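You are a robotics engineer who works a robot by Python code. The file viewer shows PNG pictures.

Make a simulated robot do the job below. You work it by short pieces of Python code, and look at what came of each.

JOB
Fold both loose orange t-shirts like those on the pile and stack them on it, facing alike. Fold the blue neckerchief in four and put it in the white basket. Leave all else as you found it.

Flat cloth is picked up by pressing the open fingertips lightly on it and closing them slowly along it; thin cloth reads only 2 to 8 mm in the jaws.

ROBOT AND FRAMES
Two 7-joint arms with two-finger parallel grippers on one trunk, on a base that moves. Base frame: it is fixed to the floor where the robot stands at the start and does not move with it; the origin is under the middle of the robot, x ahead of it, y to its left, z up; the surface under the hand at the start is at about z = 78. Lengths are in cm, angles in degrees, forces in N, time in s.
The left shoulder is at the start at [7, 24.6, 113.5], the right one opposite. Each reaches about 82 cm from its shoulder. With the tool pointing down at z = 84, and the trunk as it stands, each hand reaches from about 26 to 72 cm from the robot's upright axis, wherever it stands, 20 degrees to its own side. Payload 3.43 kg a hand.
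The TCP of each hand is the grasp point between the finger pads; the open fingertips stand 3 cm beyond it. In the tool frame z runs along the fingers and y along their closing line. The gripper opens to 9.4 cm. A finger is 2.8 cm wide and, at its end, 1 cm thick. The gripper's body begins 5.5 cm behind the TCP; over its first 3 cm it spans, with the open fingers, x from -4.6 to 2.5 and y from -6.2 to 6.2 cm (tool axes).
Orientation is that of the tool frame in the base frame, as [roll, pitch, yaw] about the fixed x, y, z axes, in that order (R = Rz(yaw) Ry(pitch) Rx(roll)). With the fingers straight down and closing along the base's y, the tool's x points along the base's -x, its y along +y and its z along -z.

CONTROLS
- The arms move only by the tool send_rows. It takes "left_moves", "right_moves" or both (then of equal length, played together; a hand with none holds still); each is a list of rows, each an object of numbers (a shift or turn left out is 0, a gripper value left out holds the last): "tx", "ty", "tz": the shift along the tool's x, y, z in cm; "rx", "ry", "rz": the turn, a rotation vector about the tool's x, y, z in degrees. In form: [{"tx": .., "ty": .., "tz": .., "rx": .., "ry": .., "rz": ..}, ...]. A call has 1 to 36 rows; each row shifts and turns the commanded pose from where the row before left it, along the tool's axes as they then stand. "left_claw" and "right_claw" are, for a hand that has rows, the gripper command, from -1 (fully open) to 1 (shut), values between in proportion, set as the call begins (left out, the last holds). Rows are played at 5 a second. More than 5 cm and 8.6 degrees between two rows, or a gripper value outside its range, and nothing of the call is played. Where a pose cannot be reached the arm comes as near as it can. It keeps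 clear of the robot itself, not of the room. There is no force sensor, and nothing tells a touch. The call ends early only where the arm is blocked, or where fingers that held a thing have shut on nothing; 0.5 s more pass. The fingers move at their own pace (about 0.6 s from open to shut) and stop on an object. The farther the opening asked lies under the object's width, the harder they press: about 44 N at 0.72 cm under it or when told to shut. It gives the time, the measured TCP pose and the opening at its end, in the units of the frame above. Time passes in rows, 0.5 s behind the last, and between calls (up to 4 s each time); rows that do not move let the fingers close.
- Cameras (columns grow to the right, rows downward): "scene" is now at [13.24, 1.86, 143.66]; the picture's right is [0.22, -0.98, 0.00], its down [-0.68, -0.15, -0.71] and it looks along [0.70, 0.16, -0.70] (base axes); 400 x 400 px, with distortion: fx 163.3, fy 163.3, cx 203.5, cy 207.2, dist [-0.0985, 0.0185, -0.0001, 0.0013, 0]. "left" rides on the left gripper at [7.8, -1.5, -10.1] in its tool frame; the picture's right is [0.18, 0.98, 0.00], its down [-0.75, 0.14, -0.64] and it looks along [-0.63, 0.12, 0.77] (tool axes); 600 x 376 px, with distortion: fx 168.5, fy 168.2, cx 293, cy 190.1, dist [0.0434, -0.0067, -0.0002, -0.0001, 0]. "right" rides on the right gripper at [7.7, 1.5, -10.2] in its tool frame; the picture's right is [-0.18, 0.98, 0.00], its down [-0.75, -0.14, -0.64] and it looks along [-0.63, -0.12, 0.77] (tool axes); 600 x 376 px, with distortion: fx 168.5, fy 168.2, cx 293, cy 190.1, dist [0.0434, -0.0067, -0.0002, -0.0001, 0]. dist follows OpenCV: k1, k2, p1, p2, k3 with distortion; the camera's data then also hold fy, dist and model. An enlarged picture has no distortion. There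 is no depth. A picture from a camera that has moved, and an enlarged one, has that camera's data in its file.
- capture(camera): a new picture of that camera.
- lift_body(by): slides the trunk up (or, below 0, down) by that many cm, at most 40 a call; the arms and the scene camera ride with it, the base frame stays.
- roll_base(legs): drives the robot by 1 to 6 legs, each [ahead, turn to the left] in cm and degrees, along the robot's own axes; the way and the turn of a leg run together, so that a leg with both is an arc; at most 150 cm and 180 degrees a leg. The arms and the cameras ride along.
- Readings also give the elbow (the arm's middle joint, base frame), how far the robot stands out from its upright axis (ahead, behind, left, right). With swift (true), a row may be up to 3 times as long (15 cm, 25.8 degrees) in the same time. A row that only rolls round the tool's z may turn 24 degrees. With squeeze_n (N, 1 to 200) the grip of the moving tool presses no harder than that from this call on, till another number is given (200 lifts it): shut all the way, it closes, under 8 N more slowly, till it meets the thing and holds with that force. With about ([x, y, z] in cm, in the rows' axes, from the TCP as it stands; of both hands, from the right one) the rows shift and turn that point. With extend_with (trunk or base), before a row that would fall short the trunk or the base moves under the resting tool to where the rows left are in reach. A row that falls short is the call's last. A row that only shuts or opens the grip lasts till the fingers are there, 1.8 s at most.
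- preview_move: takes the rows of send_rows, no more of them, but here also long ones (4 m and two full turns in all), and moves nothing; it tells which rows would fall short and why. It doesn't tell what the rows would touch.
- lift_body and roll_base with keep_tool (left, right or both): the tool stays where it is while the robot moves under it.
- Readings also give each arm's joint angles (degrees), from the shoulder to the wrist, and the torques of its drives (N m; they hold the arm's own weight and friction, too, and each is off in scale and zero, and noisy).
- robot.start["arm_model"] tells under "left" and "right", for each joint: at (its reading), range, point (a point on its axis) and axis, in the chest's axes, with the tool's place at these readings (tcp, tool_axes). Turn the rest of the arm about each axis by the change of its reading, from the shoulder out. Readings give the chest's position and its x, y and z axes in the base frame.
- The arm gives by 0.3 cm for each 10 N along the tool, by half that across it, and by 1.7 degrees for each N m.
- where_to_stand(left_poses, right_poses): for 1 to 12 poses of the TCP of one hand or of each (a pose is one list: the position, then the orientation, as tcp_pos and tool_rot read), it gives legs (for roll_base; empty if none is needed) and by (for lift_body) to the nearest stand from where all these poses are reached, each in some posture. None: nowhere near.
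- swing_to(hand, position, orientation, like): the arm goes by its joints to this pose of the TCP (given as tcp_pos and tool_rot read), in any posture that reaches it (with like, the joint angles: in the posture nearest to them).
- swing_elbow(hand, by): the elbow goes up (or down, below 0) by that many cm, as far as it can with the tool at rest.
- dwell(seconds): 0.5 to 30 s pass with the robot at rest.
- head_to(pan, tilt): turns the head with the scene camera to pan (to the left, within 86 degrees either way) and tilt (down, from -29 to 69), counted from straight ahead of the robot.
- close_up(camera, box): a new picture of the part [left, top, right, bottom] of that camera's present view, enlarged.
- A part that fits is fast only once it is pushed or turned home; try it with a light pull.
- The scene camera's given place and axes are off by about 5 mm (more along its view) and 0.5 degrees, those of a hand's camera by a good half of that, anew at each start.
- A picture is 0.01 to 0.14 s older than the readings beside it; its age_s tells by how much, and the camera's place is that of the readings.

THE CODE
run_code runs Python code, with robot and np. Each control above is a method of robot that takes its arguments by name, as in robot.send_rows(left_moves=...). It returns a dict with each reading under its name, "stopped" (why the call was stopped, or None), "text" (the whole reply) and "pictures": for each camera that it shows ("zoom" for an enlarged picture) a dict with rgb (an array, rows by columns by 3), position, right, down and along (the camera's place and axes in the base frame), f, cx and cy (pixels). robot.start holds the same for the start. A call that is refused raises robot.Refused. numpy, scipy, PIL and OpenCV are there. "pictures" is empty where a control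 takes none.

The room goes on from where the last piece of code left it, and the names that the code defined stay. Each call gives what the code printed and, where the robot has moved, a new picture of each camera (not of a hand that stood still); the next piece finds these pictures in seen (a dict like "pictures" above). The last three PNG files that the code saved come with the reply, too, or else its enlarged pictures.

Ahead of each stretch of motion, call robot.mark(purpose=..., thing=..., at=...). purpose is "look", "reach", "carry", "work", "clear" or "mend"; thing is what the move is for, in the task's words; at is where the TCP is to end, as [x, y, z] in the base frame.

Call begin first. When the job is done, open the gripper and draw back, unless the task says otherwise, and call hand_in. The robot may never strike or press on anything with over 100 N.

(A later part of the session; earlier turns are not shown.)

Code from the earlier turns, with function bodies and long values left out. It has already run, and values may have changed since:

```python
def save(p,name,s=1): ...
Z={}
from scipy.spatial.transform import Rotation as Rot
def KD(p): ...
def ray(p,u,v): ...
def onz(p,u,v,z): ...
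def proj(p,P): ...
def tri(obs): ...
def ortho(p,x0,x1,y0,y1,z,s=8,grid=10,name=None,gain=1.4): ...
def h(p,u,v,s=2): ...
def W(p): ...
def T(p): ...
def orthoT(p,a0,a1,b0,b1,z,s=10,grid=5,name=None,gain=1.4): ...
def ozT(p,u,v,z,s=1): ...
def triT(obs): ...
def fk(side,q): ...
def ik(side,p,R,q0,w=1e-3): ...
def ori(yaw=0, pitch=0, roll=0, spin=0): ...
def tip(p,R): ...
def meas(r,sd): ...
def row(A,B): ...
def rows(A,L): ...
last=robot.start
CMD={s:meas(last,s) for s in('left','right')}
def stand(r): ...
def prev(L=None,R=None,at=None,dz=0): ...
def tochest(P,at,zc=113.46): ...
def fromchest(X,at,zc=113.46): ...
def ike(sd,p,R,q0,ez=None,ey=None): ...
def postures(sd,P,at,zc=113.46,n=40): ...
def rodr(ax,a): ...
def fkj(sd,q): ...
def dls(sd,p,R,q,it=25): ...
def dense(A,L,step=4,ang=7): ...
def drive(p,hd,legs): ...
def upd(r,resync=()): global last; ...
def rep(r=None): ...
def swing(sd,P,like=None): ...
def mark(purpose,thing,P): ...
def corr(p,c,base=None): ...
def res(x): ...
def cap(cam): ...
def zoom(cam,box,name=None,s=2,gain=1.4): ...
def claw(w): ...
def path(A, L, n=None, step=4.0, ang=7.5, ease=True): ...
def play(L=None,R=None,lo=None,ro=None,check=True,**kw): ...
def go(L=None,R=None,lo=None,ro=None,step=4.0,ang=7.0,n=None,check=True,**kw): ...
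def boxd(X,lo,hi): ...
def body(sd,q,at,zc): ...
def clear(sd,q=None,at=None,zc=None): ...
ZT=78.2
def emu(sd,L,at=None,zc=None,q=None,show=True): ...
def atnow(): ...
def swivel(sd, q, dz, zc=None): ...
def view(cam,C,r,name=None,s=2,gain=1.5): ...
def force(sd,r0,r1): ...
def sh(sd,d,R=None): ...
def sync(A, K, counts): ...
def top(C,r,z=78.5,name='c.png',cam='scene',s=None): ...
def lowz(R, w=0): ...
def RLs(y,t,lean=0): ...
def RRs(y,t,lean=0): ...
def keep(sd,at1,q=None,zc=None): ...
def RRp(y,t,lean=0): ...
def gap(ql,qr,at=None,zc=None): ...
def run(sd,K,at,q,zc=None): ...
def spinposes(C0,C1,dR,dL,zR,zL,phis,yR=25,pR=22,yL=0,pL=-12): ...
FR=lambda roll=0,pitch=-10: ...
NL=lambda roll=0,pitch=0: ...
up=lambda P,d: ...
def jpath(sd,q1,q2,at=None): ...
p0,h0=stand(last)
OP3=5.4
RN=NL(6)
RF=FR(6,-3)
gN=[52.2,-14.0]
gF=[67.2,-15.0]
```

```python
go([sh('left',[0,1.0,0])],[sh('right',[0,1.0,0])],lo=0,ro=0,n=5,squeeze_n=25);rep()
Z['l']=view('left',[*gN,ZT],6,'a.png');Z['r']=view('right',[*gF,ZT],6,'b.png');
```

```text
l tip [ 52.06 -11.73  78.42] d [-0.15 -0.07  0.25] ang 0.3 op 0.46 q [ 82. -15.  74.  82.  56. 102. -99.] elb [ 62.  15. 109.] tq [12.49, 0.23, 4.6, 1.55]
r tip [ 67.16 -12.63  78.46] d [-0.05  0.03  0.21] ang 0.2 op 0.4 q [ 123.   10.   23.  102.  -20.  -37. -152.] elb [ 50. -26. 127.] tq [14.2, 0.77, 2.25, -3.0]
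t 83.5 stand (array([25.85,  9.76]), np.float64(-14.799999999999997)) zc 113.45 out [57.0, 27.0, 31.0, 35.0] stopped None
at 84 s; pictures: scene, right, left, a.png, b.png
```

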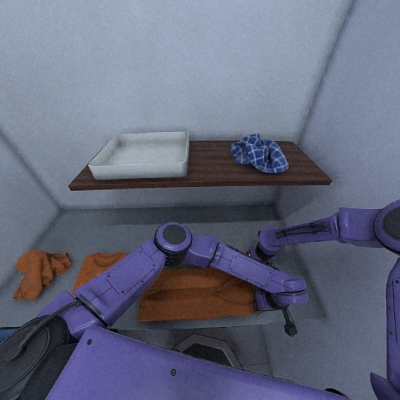

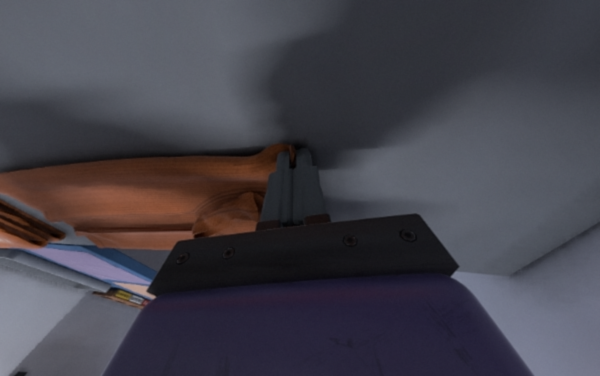

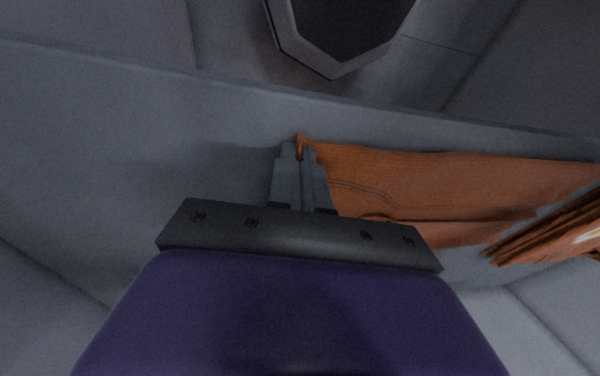

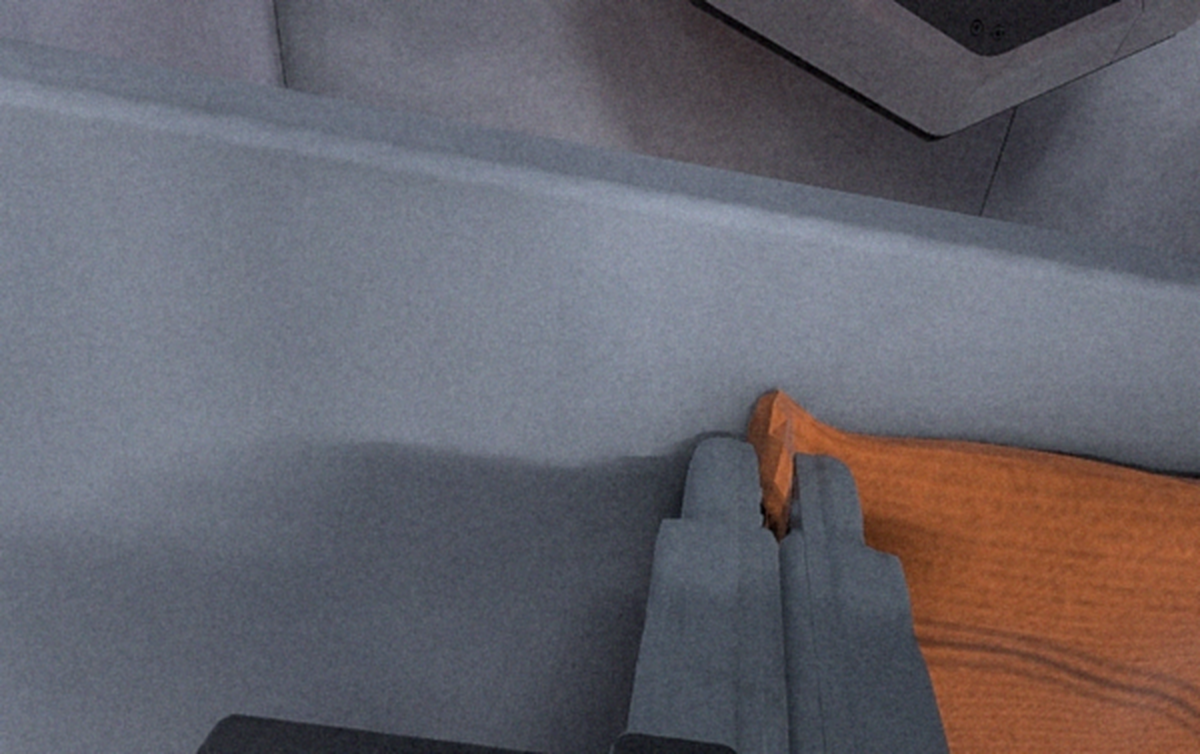

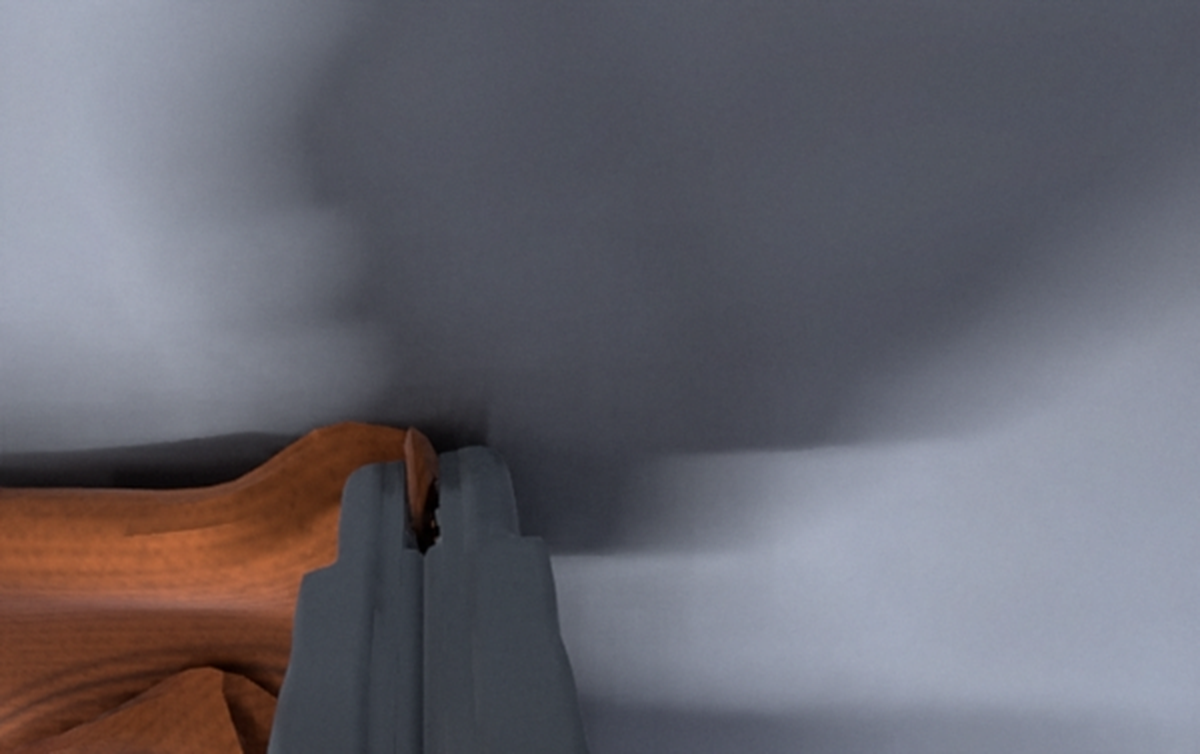

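```python
aN,aF=52.2,67.0
K1L=[tip([aN,-8.5,84],NL(4)),tip([aN,5,93],NL(-5))];K1R=[tip([aF,-9.3,84],FR(4,-4)),tip([aF,4.3,93],FR(-5,-3))]
ql=emu('left',K1L);qr=emu('right',K1R);print(gap(ql,qr))
A3=drive(p0,h0,[[-1,42]]);print(A3)
at0=np.array(atnow());a,b=ql,qr
for u in np.linspace(0,1,8):
    a,e1,_=dls('left',*tochest(K1L[-1],at0+(A3-at0)*u),a);b,e2,_=dls('right',*tochest(K1R[-1],at0+(A3-at0)*u),b);print(np.round(a),np.round(b),round(e1+e2,1),clear('right',b,at0+(A3-at0)*u),gap(a,b,at0+(A3-at0)*u))
a=emu('left',[tip([aN,17,90],NL(-20)),tip([aN,27.4,81],NL(-32)),tip([aN,33.5,80.5],NL(-5))],A3,q=a);b=emu('right',[tip([aF,17,90],FR(-20,-3)),tip([aF,27.4,81],FR(-32,-3)),tip([aF,33.5,80.5],FR(-5,-3))],A3,q=b);print(gap(a,b,A3))
mark('work','flat orange t-shirt',K1R[-1])
play(sync(CMD['left'],K1L,[5,7]),sync(CMD['right'],K1R,[5,7]));rep()
view('left',[aN,3,88],12,'a.png');view('right',[aF,3,88],12,'b.png');
```

```text
l [52. -8. 84.] [ 86.  -3.  80. 101.  55. 103. -93.] elb [ 66.  20. 111.] err 0.0 {'shelf': 6.5, 'wall': 15.9, 'table': 8.9}
   l [52.  5. 93.] [ 93.  31.  91. 138.  58. 104. -90.] elb [ 68.  37. 115.] err 0.0 {'shelf': 3.6, 'wall': 21.1, 'table': 14.5}
   r [67. -9. 84.] [ 132.    2.   27.  104.  -15.  -45. -142.] elb [ 49. -21. 131.] err 0.0 {'shelf': 7.7, 'wall': 5.1, 'table': 8.9}
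   r [67.  4. 93.] [ 144.  -17.   42.   93.   -1.  -65. -122.] elb [ 46. -10. 134.] err 0.0 {'shelf': 4.3, 'wall': 10.0, 'table': 14.5}
2.7
[24.88  9.66 27.2 ]
[ 93.  31.  91. 138.  58. 104. -90.] [ 144.  -17.   42.   93.   -1.  -65. -122.] 0.0 {'shelf': 4.3, 'wall': 14.2, 'table': 22.4} 2.7
[ 93.  24.  91. 133.  59. 103. -95.] [ 146.  -12.   38.   99.   -2.  -62. -121.] 0.0 {'shelf': 4.3, 'wall': 14.3, 'table': 22.4} 3.1
[ 93.  18.  91. 128.  60. 102. -99.] [ 149.   -8.   34.  106.   -2.  -59. -121.] 0.0 {'shelf': 4.3, 'wall': 14.8, 'table': 22.4} 3.5
[  94.   12.   90.  124.   61.  101. -103.] [ 152.   -4.   30.  112.   -3.  -56. -120.] 0.0 {'shelf': 4.3, 'wall': 15.5, 'table': 22.4} 3.8
[  94.    7.   90.  119.   62.  101. -108.] [ 155.   -0.   25.  118.   -4.  -54. -120.] 0.0 {'shelf': 4.3, 'wall': 16.5, 'table': 22.4} 4.1
[  95.    1.   90.  114.   63.  100. -113.] [ 158.    3.   19.  123.   -5.  -51. -120.] 0.0 {'shelf': 4.3, 'wall': 17.8, 'table': 22.4} 4.3
[  95.   -5.   90.  110.   64.  100. -117.] [ 162.    7.   13.  129.   -6.  -49. -120.] 0.0 {'shelf': 4.3, 'wall': 19.2, 'table': 22.4} 4.5
[  95.  -10.   90.  105.   64.   99. -122.] [ 167.    9.    6.  134.   -8.  -47. -120.] 0.0 {'shelf': 4.3, 'wall': 20.9, 'table': 22.4} 4.6
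   l [52. 17. 90.] [  84.   25.   90.  126.   65.   85. -132.] elb [ 40.  56. 110.] err 0.0 {'shelf': 20.3, 'wall': 36.9, 'table': 17.8}
   l [52. 27. 81.] [  70.   50.   86.  122.   74.   69. -160.] elb [ 28.  62. 106.] err 0.0 {'shelf': 20.9, 'wall': 51.5, 'table': 7.1}
   l [52. 34. 80.] [  84.   44.   76.  125.   53.   88. -150.] elb [ 32.  61. 110.] err 0.0 {'shelf': 23.2, 'wall': 62.8, 'table': 7.7}
   r [67. 17. 90.] [ 147.  -14.   21.  106.    5.  -66. -101.] elb [ 54.   6. 135.] err 0.0 {'shelf': 4.4, 'wall': 20.9, 'table': 17.8}
   r [67. 27. 81.] [108. -20.  31.  63.  -6. -98. -72.] elb [ 61.  13. 119.] err 0.0 {'shelf': 5.9, 'wall': 20.9, 'table': 7.1}
   r [67. 34. 80.] [114. -10.  38.  77. -22. -63. -82.] elb [ 63.   9. 123.] err 0.0 {'shelf': 7.0, 'wall': 20.9, 'table': 7.7}
5.8
l tip [52.18  4.99 92.92] d [-0.01 -0.02 -0.08] ang 0.2 op 0.47 q [ 91.  30.  92. 137.  57. 105. -91.] elb [ 68.  37. 114.] tq [13.58, 0.56, 5.74, 0.67]
r tip [66.99  4.3  92.99] d [-0.01 -0.   -0.01] ang 0.1 op 0.4 q [ 140.  -13.   44.   94.   -8.  -67. -117.] elb [ 47. -12. 133.] tq [12.69, 7.3, 1.83, -6.48]
t 86.6 stand (array([25.85,  9.76]), np.float64(-14.799999999999997)) zc 113.46 out [52.0, 27.0, 42.0, 31.0] stopped None
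at 88 s; pictures: scene, right, left, a.png, b.png
```

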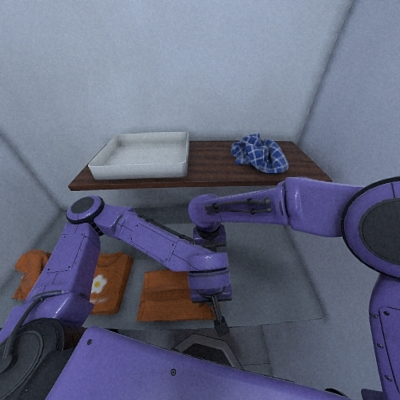

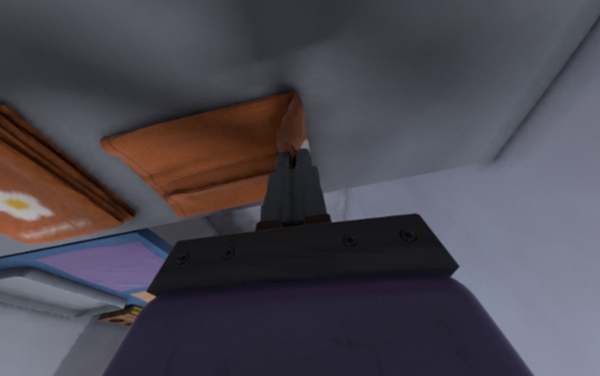

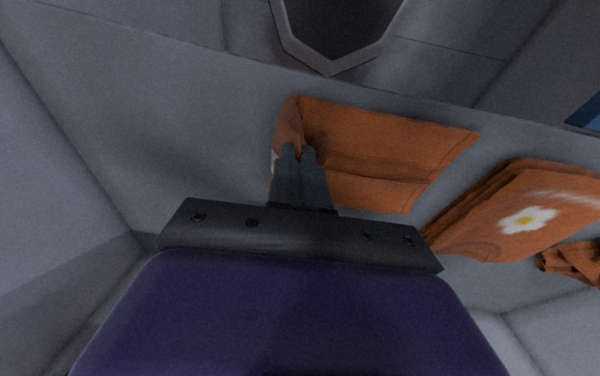

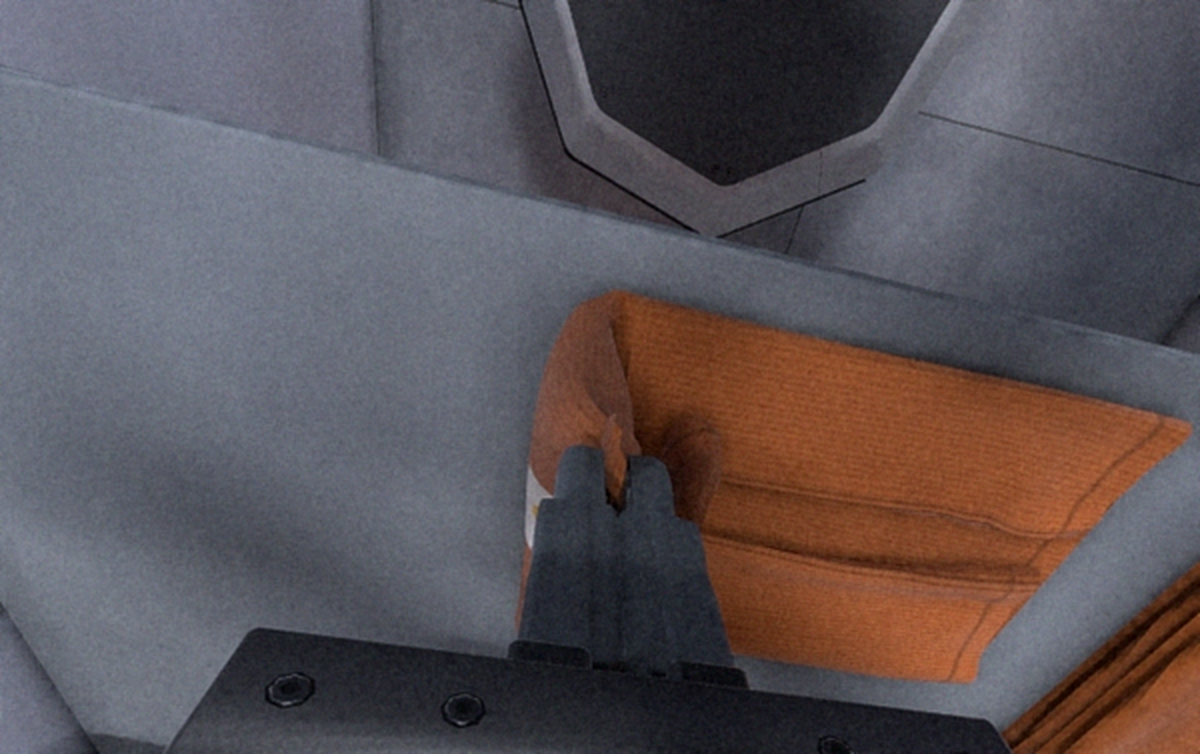

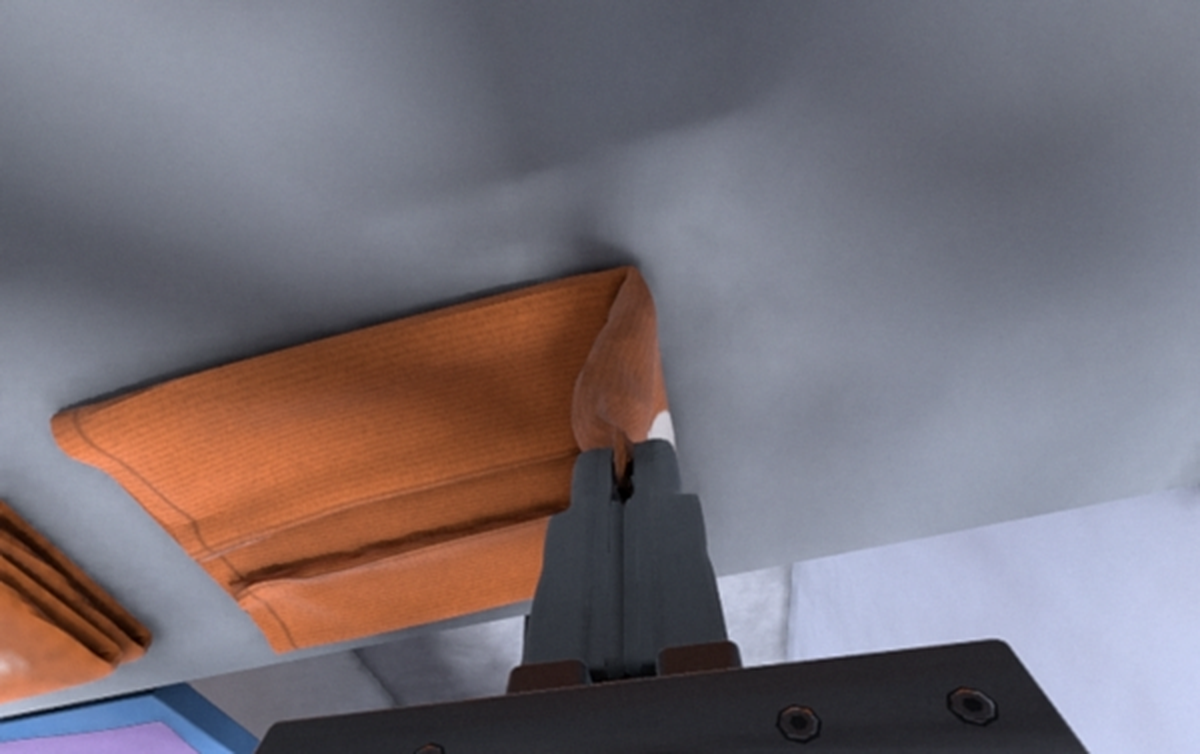

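```python
mark('work','flat orange t-shirt',tip([aF,27,81],FR(-30,-3)))
r=robot.roll_base(legs=[[-1,41]],keep_tool='both');upd(r);rep();upd(r,['left','right'])
K2L=[tip([aN,17,89.5],NL(-20)),tip([aN,24.5,84],NL(-29)),tip([aN,27.6,81.0],NL(-32))];K2R=[tip([aF,16.4,89.5],FR(-20,-3)),tip([aF,24,84],FR(-29,-3)),tip([aF,27.1,81.0],FR(-32,-3))]
ql=emu('left',K2L);qr=emu('right',K2R);print(gap(ql,qr))
print(robot.preview_move(left_moves=rows(CMD['left'],sync(CMD['left'],K2L,[6,5,3])),right_moves=rows(CMD['right'],sync(CMD['right'],K2R,[6,5,3])))['text'])
```

```text
l tip [52.21  4.94 92.97] d [ 0.   -0.07 -0.03] ang 0.3 op 0.47 q [  94.   -4.   90.  110.   62.  101. -116.] elb [ 52.  40. 115.] tq [14.12, 0.66, 7.73, 0.1]
r tip [67.01  4.31 92.93] d [ 0.01  0.02 -0.07] ang 0.2 op 0.4 q [ 160.   12.   16.  128.  -14.  -52. -113.] elb [ 53. -11. 139.] tq [10.48, -0.36, 1.36, -5.64]
t 93.8 stand (array([25.34, 10.46]), np.float64(19.7)) zc 113.47 out [48.0, 27.0, 31.0, 36.0] stopped None
   l [52. 17. 90.] [  82.   32.   90.  132.   61.   85. -125.] elb [ 43.  57. 110.] err 0.0 {'shelf': 19.7, 'wall': 37.1, 'table': 17.3}
   l [52. 24. 84.] [  71.   54.   88.  133.   67.   71. -144.] elb [ 33.  63. 107.] err 0.0 {'shelf': 21.0, 'wall': 51.7, 'table': 10.6}
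   l [52. 28. 81.] [  67.   61.   87.  130.   71.   65. -154.] elb [ 30.  64. 107.] err 0.0 {'shelf': 23.4, 'wall': 60.5, 'table': 7.1}
   r [67. 16. 90.] [142. -14.  28. 101.  -1. -69. -97.] elb [ 55.   4. 134.] err 0.0 {'shelf': 4.0, 'wall': 19.6, 'table': 17.3}
   r [67. 24. 84.] [115. -18.  39.  72. -12. -95. -72.] elb [ 61.   8. 123.] err 0.0 {'shelf': 6.2, 'wall': 19.6, 'table': 10.6}
   r [67. 27. 81.] [  97.  -19.   49.   55.  -21. -113.  -61.] elb [ 62.   9. 115.] err 0.0 {'shelf': 8.3, 'wall': 19.6, 'table': 7.1}
5.6
every row is in reach
at 94 s; pictures: scene
```

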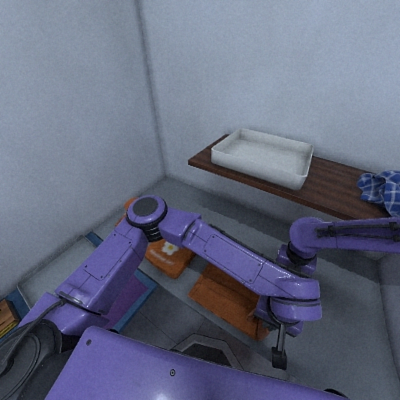

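```python
print(r['text'][:400])
K2L[-1]=tip([aN,27.4,81.0],NL(-30));K2R[-1]=tip([aF,27.0,81.0],FR(-30,-3))
play(sync(CMD['left'],K2L,[6,5,3]),sync(CMD['right'],K2R,[6,5,3]));rep()
Z['l']=view('left',[aN+3,24,80],11,'a.png');Z['r']=view('right',[aF-3,24,80],11,'b.png');top([60,20],20,79.5);
```

```text
t: 93.8
left_tcp_pos: [52.45, 0.99, 95.96]
left_tool_rot: [-175.1, 0.1, 175.7]
left_opening: 0.47
left_joint angles: [93.8, -4.3, 90.4, 110.0, 61.9, 101.1, -116.4]
left_joint torques: [14.12, 0.66, 7.73, 0.1, 0.16, -0.04, 0.01]
left_elbow: [55.0, 36.1, 115.4]
right_tcp_pos: [67.32, -0.82, 95.91]
right_tool_rot: [174.9, 3.1, -4.5]
right_opening: 0.4
right_joint angles: [159.9, 11.5, 16.5, 127.6, -1
l tip [52.21 27.41 80.99] d [ 0.   -0.   -0.01] ang 0.3 op 0.47 q [  68.   59.   86.  130.   69.   67. -153.] elb [ 30.  63. 107.] tq [12.83, 1.71, 5.58, 5.0]
r tip [66.98 27.05 81.03] d [-0.02  0.04  0.04] ang 0.3 op 0.4 q [ 101.  -20.   44.   56.  -17. -106.  -66.] elb [ 61.   9. 116.] tq [16.8, 2.03, 3.08, -4.81]
t 97.2 stand (array([25.34, 10.46]), np.float64(19.7)) zc 113.37 out [58.0, 27.0, 54.0, 32.0] stopped None
at 100 s; pictures: scene, right, left, a.png, b.png, c.png
```

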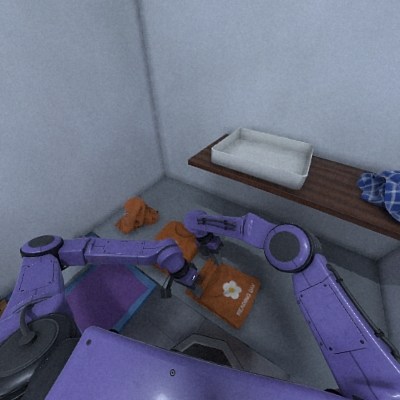

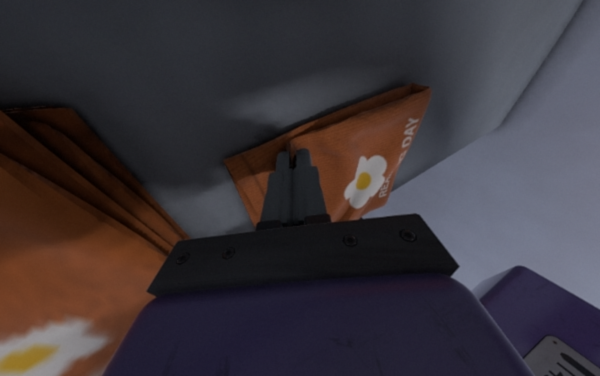

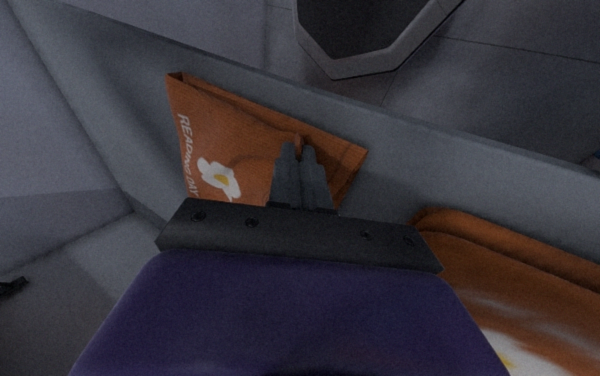

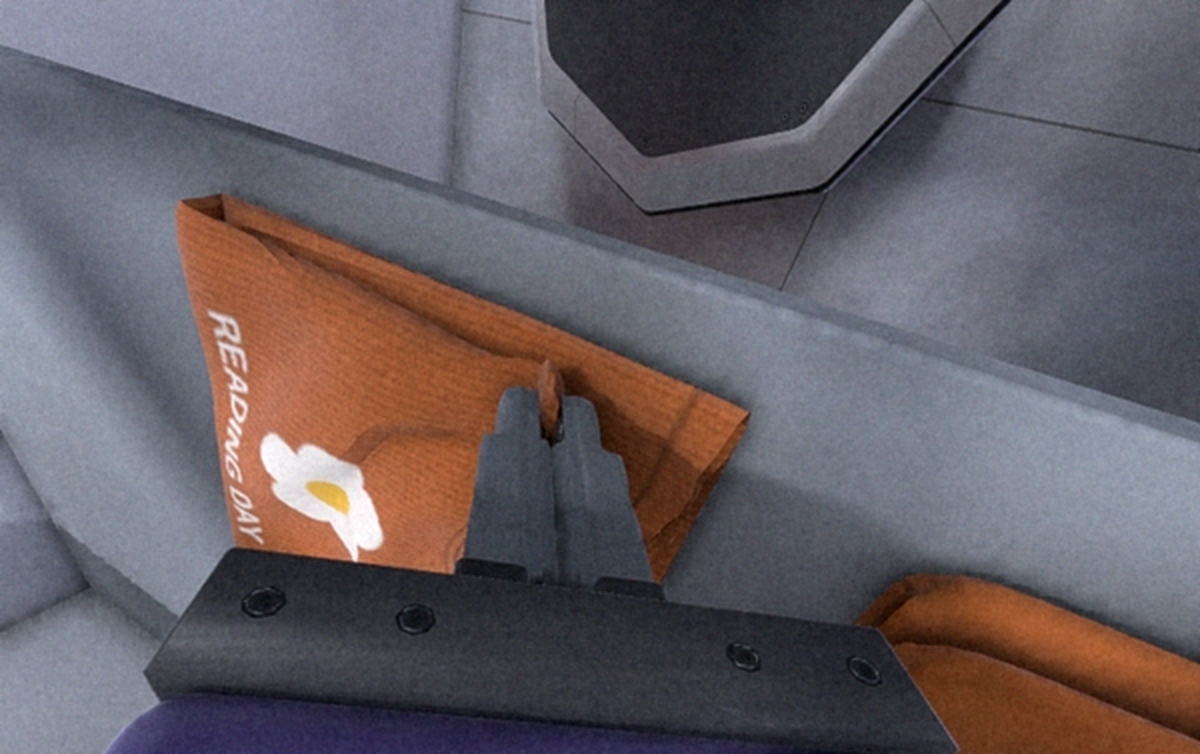

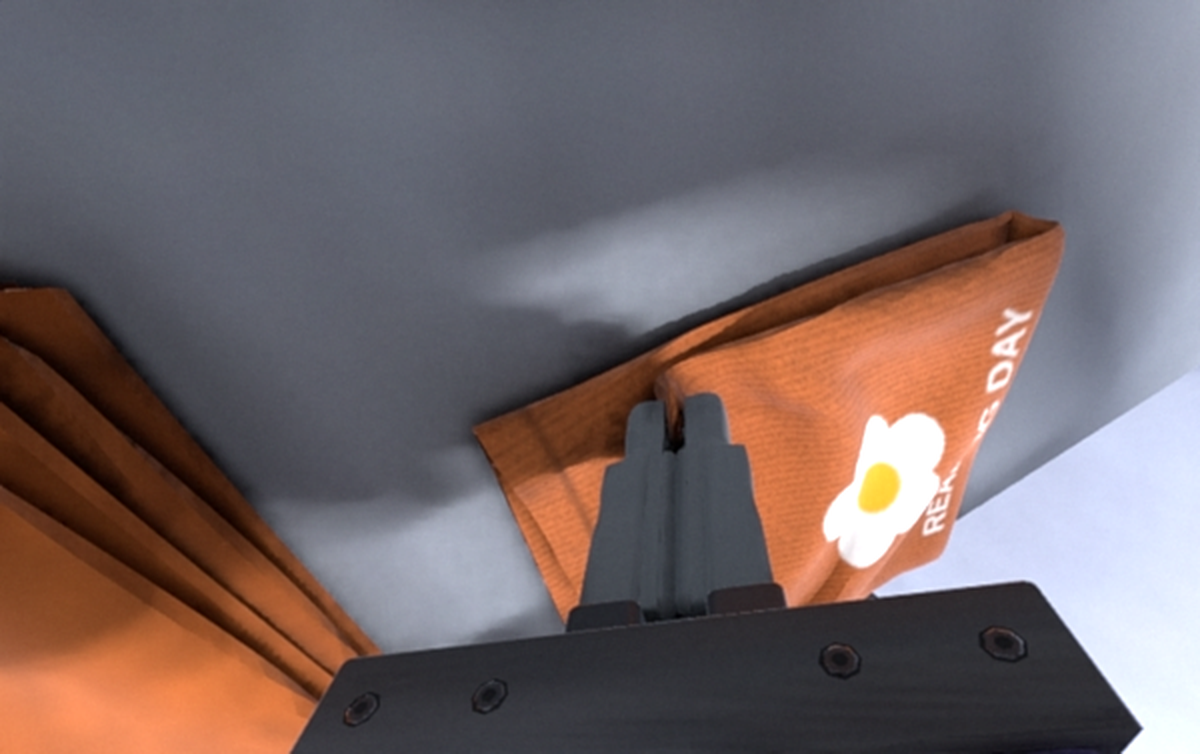

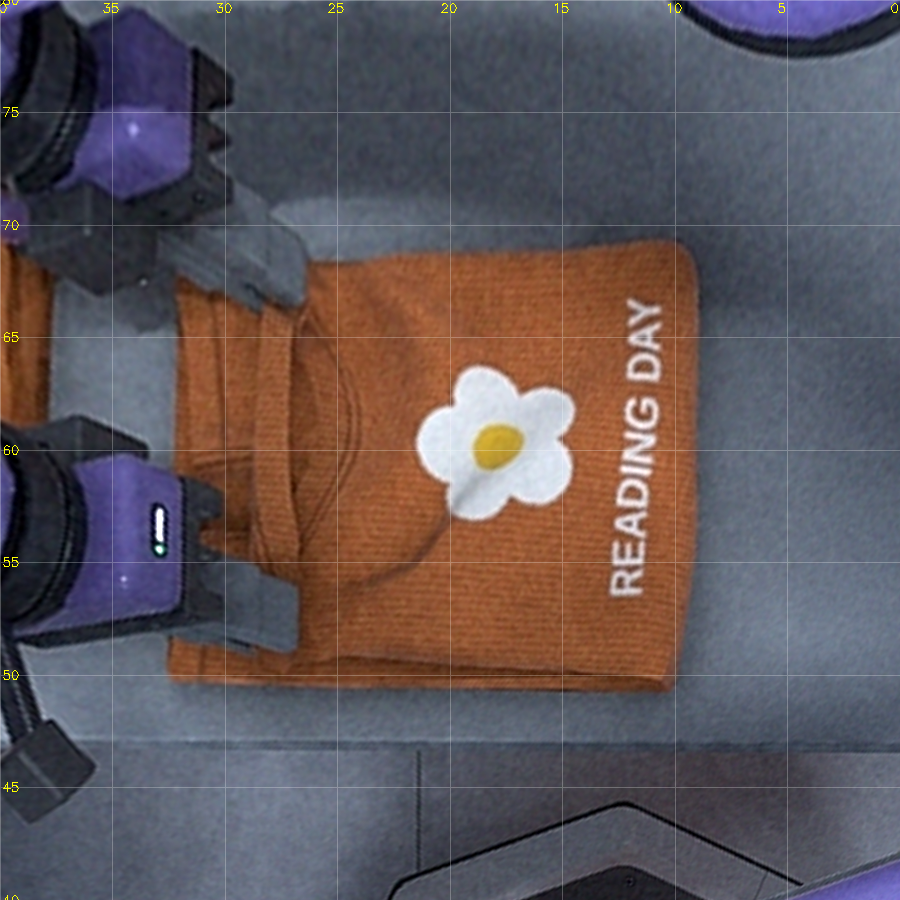

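```python
mark('clear','flat orange t-shirt',tip([aF,33,84],FR()))
go([tip([aN,27.7,80.6],NL(-12))],[tip([aF-.2,27.3,80.7],FR(-12,-3))],lo=3.0,ro=3.0,n=3)
KL=[tip([aN+.3,33.3,80.0],NL(-2)),tip([aN+.3,34.3,83],NL(0))];KR=[tip([aF-.6,33.1,80.1],FR(-2,-3)),tip([aF-.6,34,83],FR(0,-3))]
play(sync(CMD['left'],KL,[6,2]),sync(CMD['right'],KR,[6,2]));rep()
Z['l']=view('left',[aN+3,28,80],9,'a.png');Z['r']=view('right',[aF-3,28,80],9,'b.png');top([60,20],20,79.7);
```

```text
l tip [52.5  34.25 83.01] d [-0.01 -0.04  0.01] ang 0.1 op 2.98 q [  87.   52.   76.  133.   49.   95. -146.] elb [ 35.  62. 112.] tq [13.39, 1.13, 5.86, 2.86]
r tip [66.39 33.99 83.08] d [-0.01 -0.02  0.08] ang 0.3 op 3.0 q [106.  -6.  56.  75. -38. -72. -73.] elb [ 64.   4. 120.] tq [16.24, 2.73, 5.66, -4.52]
t 103.7 stand (array([25.34, 10.46]), np.float64(19.7)) zc 113.49 out [57.0, 27.0, 53.0, 31.0] stopped None
at 104 s; pictures: scene, right, left, a.png, b.png, c.png
```

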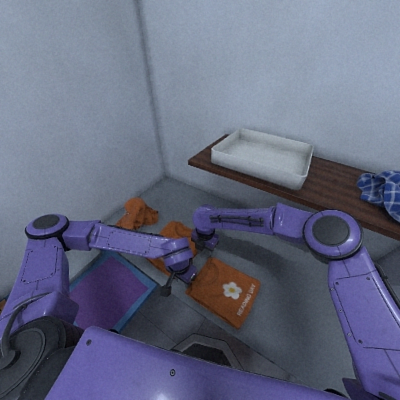

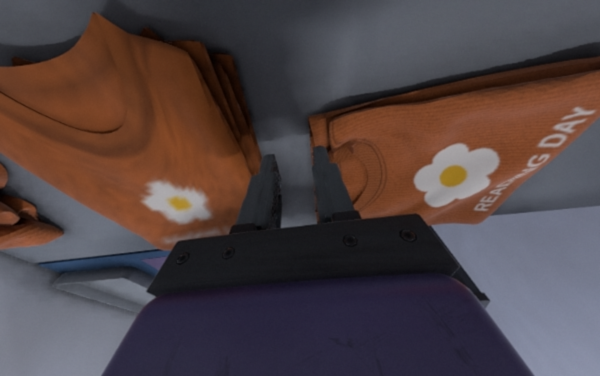

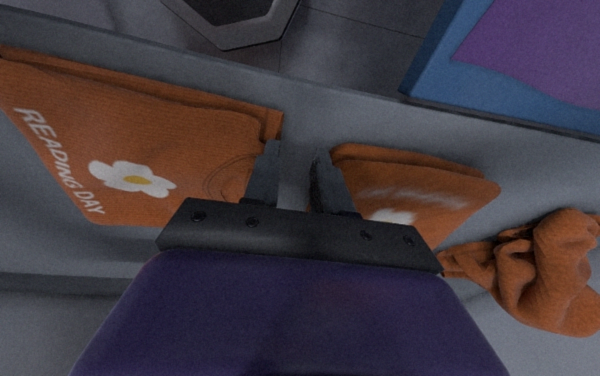

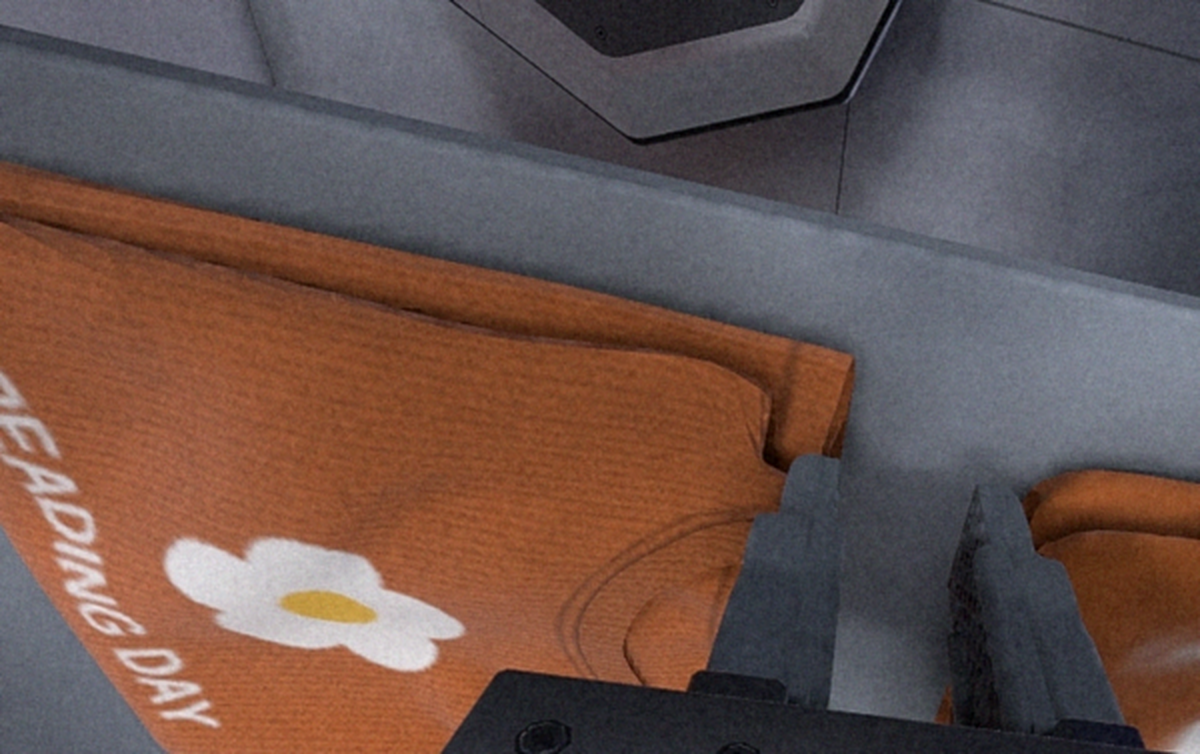

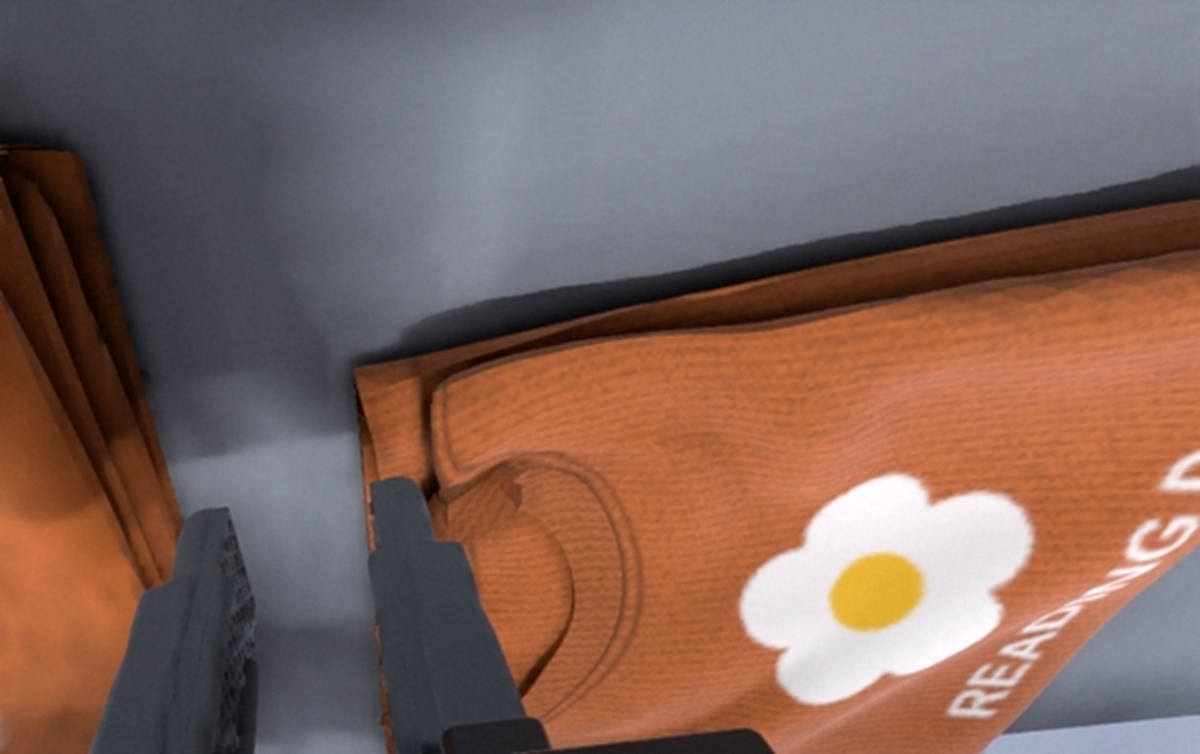

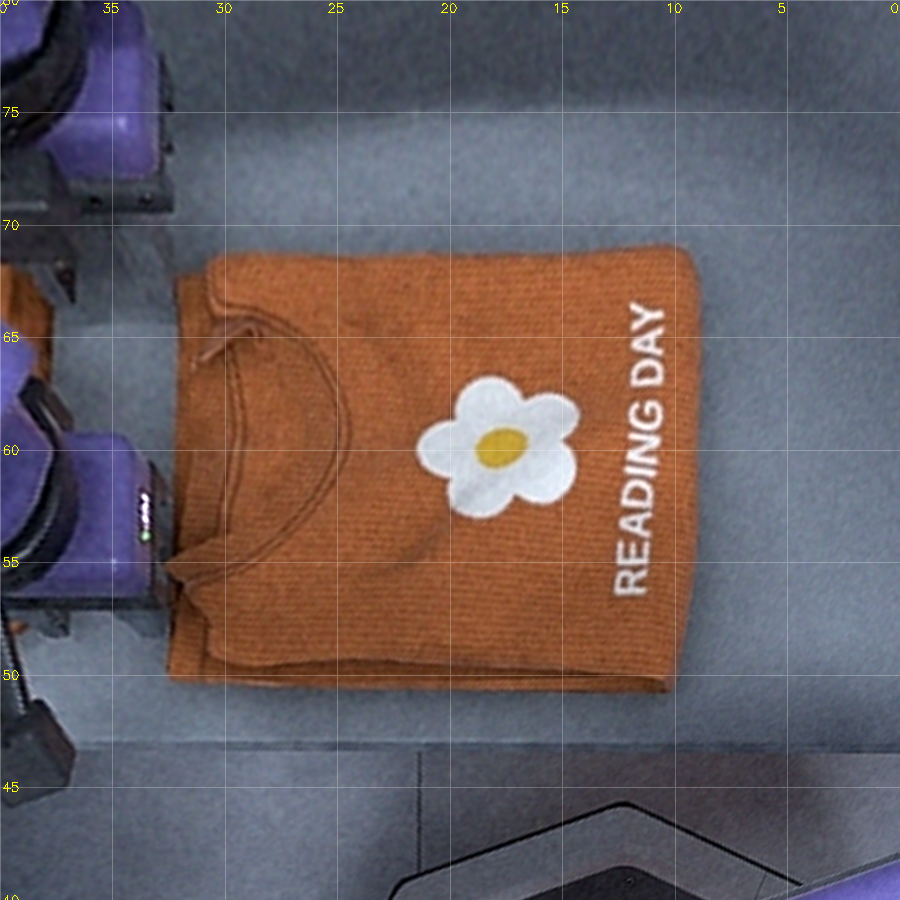

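```python
pr=zoom('right',[0,0,270,260]);pl=zoom('left',[320,130,520,250])
orthoT(pr,46,82,32,66,81.2,s=22,name='a.png');orthoT(pl,46,82,32,66,81.2,s=22,name='b.png')
def Rz(d): return Rot.from_euler('z',d,degrees=True).as_matrix()
p0,h0=stand(last);A4=drive(p0,h0,[[0,11]])
for sp,pt in((0,0),(180,12)):
    print('spin',sp)
    LO=lambda roll,yaw=0:ori(yaw=yaw,pitch=pt,roll=roll,spin=sp);RO=lambda roll,yaw=0:ori(yaw=yaw,pitch=-3,roll=roll,spin=180)
    a=emu('left',[tip([52.5,33,84],ori(spin=-sp/2)),tip([52.3,30,78.5],LO(-10)),tip([52.3,27.5,78.5],LO(-20)),tip([52.3,20,92],LO(-5)),tip([50.5,15,103],LO(0))])
    b=emu('right',[tip([66,30,78.5],RO(-10)),tip([66,27.5,78.5],RO(-20)),tip([66,20,92],RO(-5)),tip([64.2,15,103],RO(0))]);print(gap(a,b))
    a=emu('left',[tip([50,40,103],LO(0,-45)),tip([53,56.3,100],LO(0,-90)),tip([70,56.3,83],LO(-10,-90))],A4,q=a)
    b=emu('right',[tip([59.7,30.3,103],RO(0,-45)),tip([53,42.6,100],RO(0,-90)),tip([70,42.6,83],RO(-10,-90))],A4,q=b);print(gap(a,b,A4))
```

```text
spin 0
   l [52. 33. 84.] [  88.   49.   77.  134.   49.   97. -143.] elb [ 37.  62. 112.] err 0.0 {'shelf': 21.5, 'wall': 61.7, 'table': 13.7}
   l [52. 30. 78.] [  76.   50.   77.  131.   49.   82. -141.] elb [ 36.  62. 108.] err 0.0 {'shelf': 22.1, 'wall': 60.8, 'table': 7.4}
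   l [52. 28. 78.] [  71.   53.   81.  130.   56.   73. -143.] elb [ 34.  62. 107.] err 0.0 {'shelf': 24.3, 'wall': 60.3, 'table': 6.3}
   l [52. 20. 92.] [  91.   27.   90.  130.   60.  102. -128.] elb [ 46.  55. 114.] err 0.0 {'shelf': 20.2, 'wall': 49.7, 'table': 8.2}
   l [ 50.  15. 103.] [ 104.   12.  102.  121.   71.  116. -127.] elb [ 49.  48. 121.] err 0.0 {'shelf': 20.5, 'wall': 43.7, 'table': 23.0}
   r [66. 30. 78.] [103.  -9.  50.  74. -37. -77. -71.] elb [ 64.   5. 118.] err 0.0 {'shelf': 6.5, 'wall': 19.6, 'table': 7.5}
   r [66. 28. 78.] [102. -13.  47.  70. -30. -89. -68.] elb [ 63.   7. 117.] err 0.0 {'shelf': 7.5, 'wall': 19.6, 'table': 6.3}
   r [66. 20. 92.] [126.  17.  54. 107. -34. -78. -69.] elb [ 65.  -8. 129.] err 0.0 {'shelf': 5.4, 'wall': 19.6, 'table': 8.3}
   r [ 64.  15. 103.] [142.  33.  58. 118. -23. -88. -69.] elb [ 61. -17. 133.] err 0.0 {'shelf': 1.6, 'wall': 12.6, 'table': 23.0}
4.7
   l [ 50.  40. 103.] [ 153.   38.   52.  142.   88.   69. -168.] elb [ 21.  52. 137.] err 11.4 {'shelf': 22.1, 'wall': 50.2, 'table': 28.5}
   l [ 53.  56. 100.] [ 169.    4.   12.  141.   93.    8. -168.] elb [ 25.  41. 141.] err 20.6 {'shelf': 23.8, 'wall': 65.2, 'table': 20.5}
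   l [70. 56. 83.] [ 130.    4.   14.  104.   93.    8. -168.] elb [ 39.  49. 130.] err 22.1 {'shelf': 18.5, 'wall': 65.2, 'table': 9.9}
   r [ 60.  30. 103.] [149.  11.  51. 108. -12. -73. -24.] elb [ 60.  -2. 137.] err 0.0 {'shelf': 3.7, 'wall': 20.6, 'table': 29.5}
   r [ 53.  43. 100.] [149. -19.  49.  85.   5. -69.  17.] elb [ 51.  11. 135.] err 0.0 {'shelf': 10.1, 'wall': 22.8, 'table': 29.5}
   r [70. 43. 83.] [109. -13.  32.  57.  -0. -69.  -6.] elb [ 63.  14. 120.] err 0.0 {'shelf': 3.9, 'wall': 22.8, 'table': 12.0}
1.9
spin 180
   l [52. 33. 84.] [ 74.  50.  90. 134.  40. 107. -59.] elb [ 36.  62. 108.] err 0.0 {'shelf': 21.5, 'wall': 58.2, 'table': 12.8}
   l [52. 30. 78.] [ 42.  55. 105. 139.  21.  93.  31.] elb [ 29.  61. 100.] err 0.0 {'shelf': 21.7, 'wall': 58.3, 'table': 7.0}
   l [52. 28. 78.] [ 37.  57. 109. 137.  31.  81.  30.] elb [27. 61. 99.] err 0.0 {'shelf': 26.9, 'wall': 60.3, 'table': 5.9}
   l [52. 20. 92.] [ 62.  24. 108. 139.  13. 136.  33.] elb [ 44.  53. 101.] err 0.5 {'shelf': 18.9, 'wall': 49.7, 'table': 7.8}
   l [ 50.  15. 103.] [ 83.   5. 114. 129.  22. 154.  35.] elb [ 51.  45. 111.] err 0.0 {'shelf': 18.4, 'wall': 43.7, 'table': 18.5}
   r [66. 30. 78.] [103.  -9.  50.  74. -37. -77. -71.] elb [ 64.   5. 118.] err 0.0 {'shelf': 6.5, 'wall': 19.6, 'table': 7.5}
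   r [66. 28. 78.] [102. -13.  47.  70. -30. -89. -68.] elb [ 63.   7. 117.] err 0.0 {'shelf': 7.5, 'wall': 19.6, 'table': 6.3}
   r [66. 20. 92.] [126.  17.  54. 107. -34. -78. -69.] elb [ 65.  -8. 129.] err 0.0 {'shelf': 5.4, 'wall': 19.6, 'table': 8.3}
   r [ 64.  15. 103.] [142.  33.  58. 118. -23. -88. -69.] elb [ 61. -17. 133.] err 0.0 {'shelf': 1.6, 'wall': 12.6, 'table': 23.0}
2.4
   l [ 50.  40. 103.] [ 73.  52. 129. 132.  52. 130. -45.] elb [ 24.  63. 110.] err 0.0 {'shelf': 20.2, 'wall': 49.8, 'table': 25.0}
   l [ 53.  56. 100.] [  82.   61.  112.  103.   55.  130. -123.] elb [ 21.  64. 112.] err 0.0 {'shelf': 20.1, 'wall': 65.2, 'table': 25.9}
   l [70. 56. 83.] [  78.   12.   99.   34.   49.  118. -140.] elb [ 41.  53. 108.] err 0.0 {'shelf': 11.2, 'wall': 65.2, 'table': 11.5}
   r [ 60.  30. 103.] [149.  11.  51. 108. -12. -73. -24.] elb [ 60.  -2. 137.] err 0.0 {'shelf': 3.7, 'wall': 20.6, 'table': 29.5}
   r [ 53.  43. 100.] [149. -19.  49.  85.   5. -69.  17.] elb [ 51.  11. 135.] err 0.0 {'shelf': 10.1, 'wall': 22.8, 'table': 29.5}
   r [70. 43. 83.] [109. -13.  32.  57.  -0. -69.  -6.] elb [ 63.  14. 120.] err 0.0 {'shelf': 3.9, 'wall': 22.8, 'table': 12.0}
2.3
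at 104 s; pictures: a.png, b.png
```

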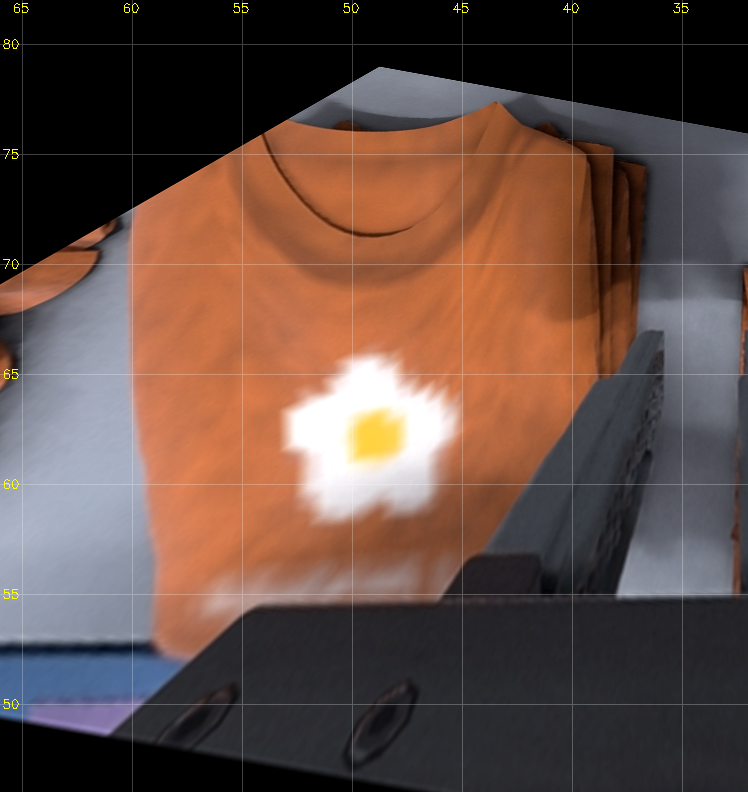

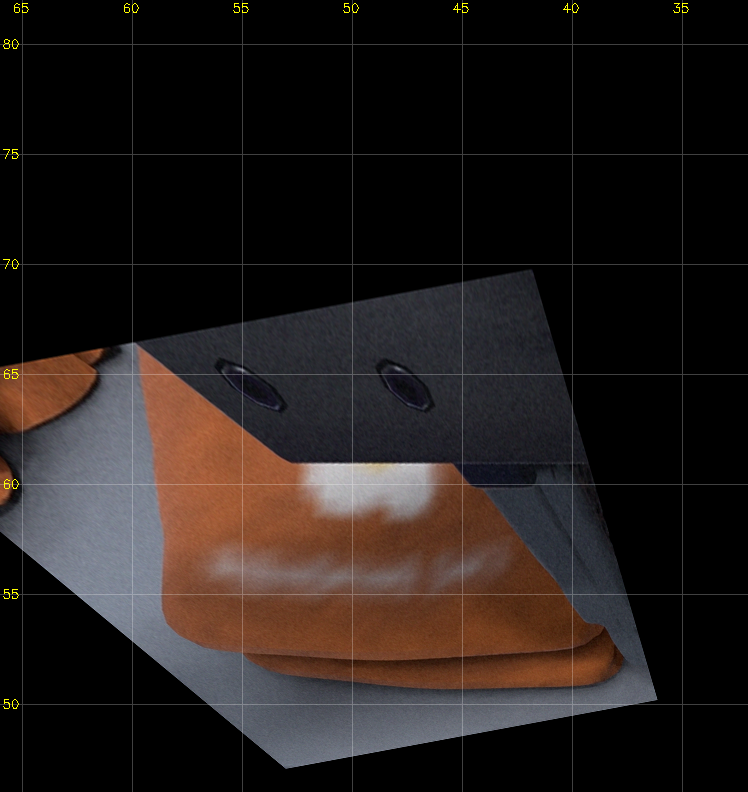

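```python
LO=lambda roll,yaw=0,pt=9:ori(yaw=yaw,pitch=pt,roll=roll,spin=180);RO=lambda roll,yaw=0,pt=-9:ori(yaw=yaw,pitch=pt,roll=roll,spin=180)
OP4=6.2;aN,aF=52.7,65.9;bN,bF=32.9-OP4/2,32.6-OP4/2
KL=[tip([52.6,33,84],ori(pitch=6,spin=-60)),tip([52.6,31.5,84],ori(pitch=14,spin=-120)),tip([aN,bN,82],LO(-10,0,11))]
KR=[tip([66.4,33,83.5],RO(-3,0,-8)),tip([66.4,31.5,83],RO(-6,0,-10)),tip([aF,bF,82],RO(-10))]
a,b=last['left_joint angles'],last['right_joint angles']
for A,B in zip(KL,KR): a=emu('left',[A],q=a);b=emu('right',[B],q=b);print(gap(a,b))
PLr,PRr=sync(CMD['left'],KL,[8,8,8]),sync(CMD['right'],KR,[8,8,8])
print(robot.preview_move(left_moves=rows(CMD['left'],PLr),right_moves=rows(CMD['right'],PRr))['text'])
```

```text
l [53. 33. 84.] [ 78.  53.  85. 139.  38. 101. -83.] elb [ 35.  63. 109.] err 0.0 {'shelf': 21.7, 'wall': 59.3, 'table': 12.8}
   r [66. 33. 84.] [105.  -5.  57.  72. -32. -79. -75.] elb [ 65.   4. 119.] err 0.0 {'shelf': 5.5, 'wall': 19.6, 'table': 13.0}
4.7
   l [53. 32. 84.] [ 29.  41. 125. 141.  -9. 136. -57.] elb [30. 57. 94.] err 1.1 {'shelf': 23.9, 'wall': 57.4, 'table': 9.8}
   r [66. 32. 83.] [104.  -5.  56.  72. -29. -83. -75.] elb [ 65.   4. 119.] err 0.0 {'shelf': 5.2, 'wall': 19.6, 'table': 12.3}
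6.6
   l [53. 30. 82.] [  6.  32. 144. 140. -14. 134. -13.] elb [24. 51. 88.] err 0.0 {'shelf': 23.5, 'wall': 57.9, 'table': 4.1}
   r [66. 30. 82.] [104.  -5.  54.  74. -30. -84. -73.] elb [ 65.   4. 119.] err 0.0 {'shelf': 5.4, 'wall': 19.6, 'table': 10.9}
3.2
every row is in reach
at 104 s; pictures: scene
```

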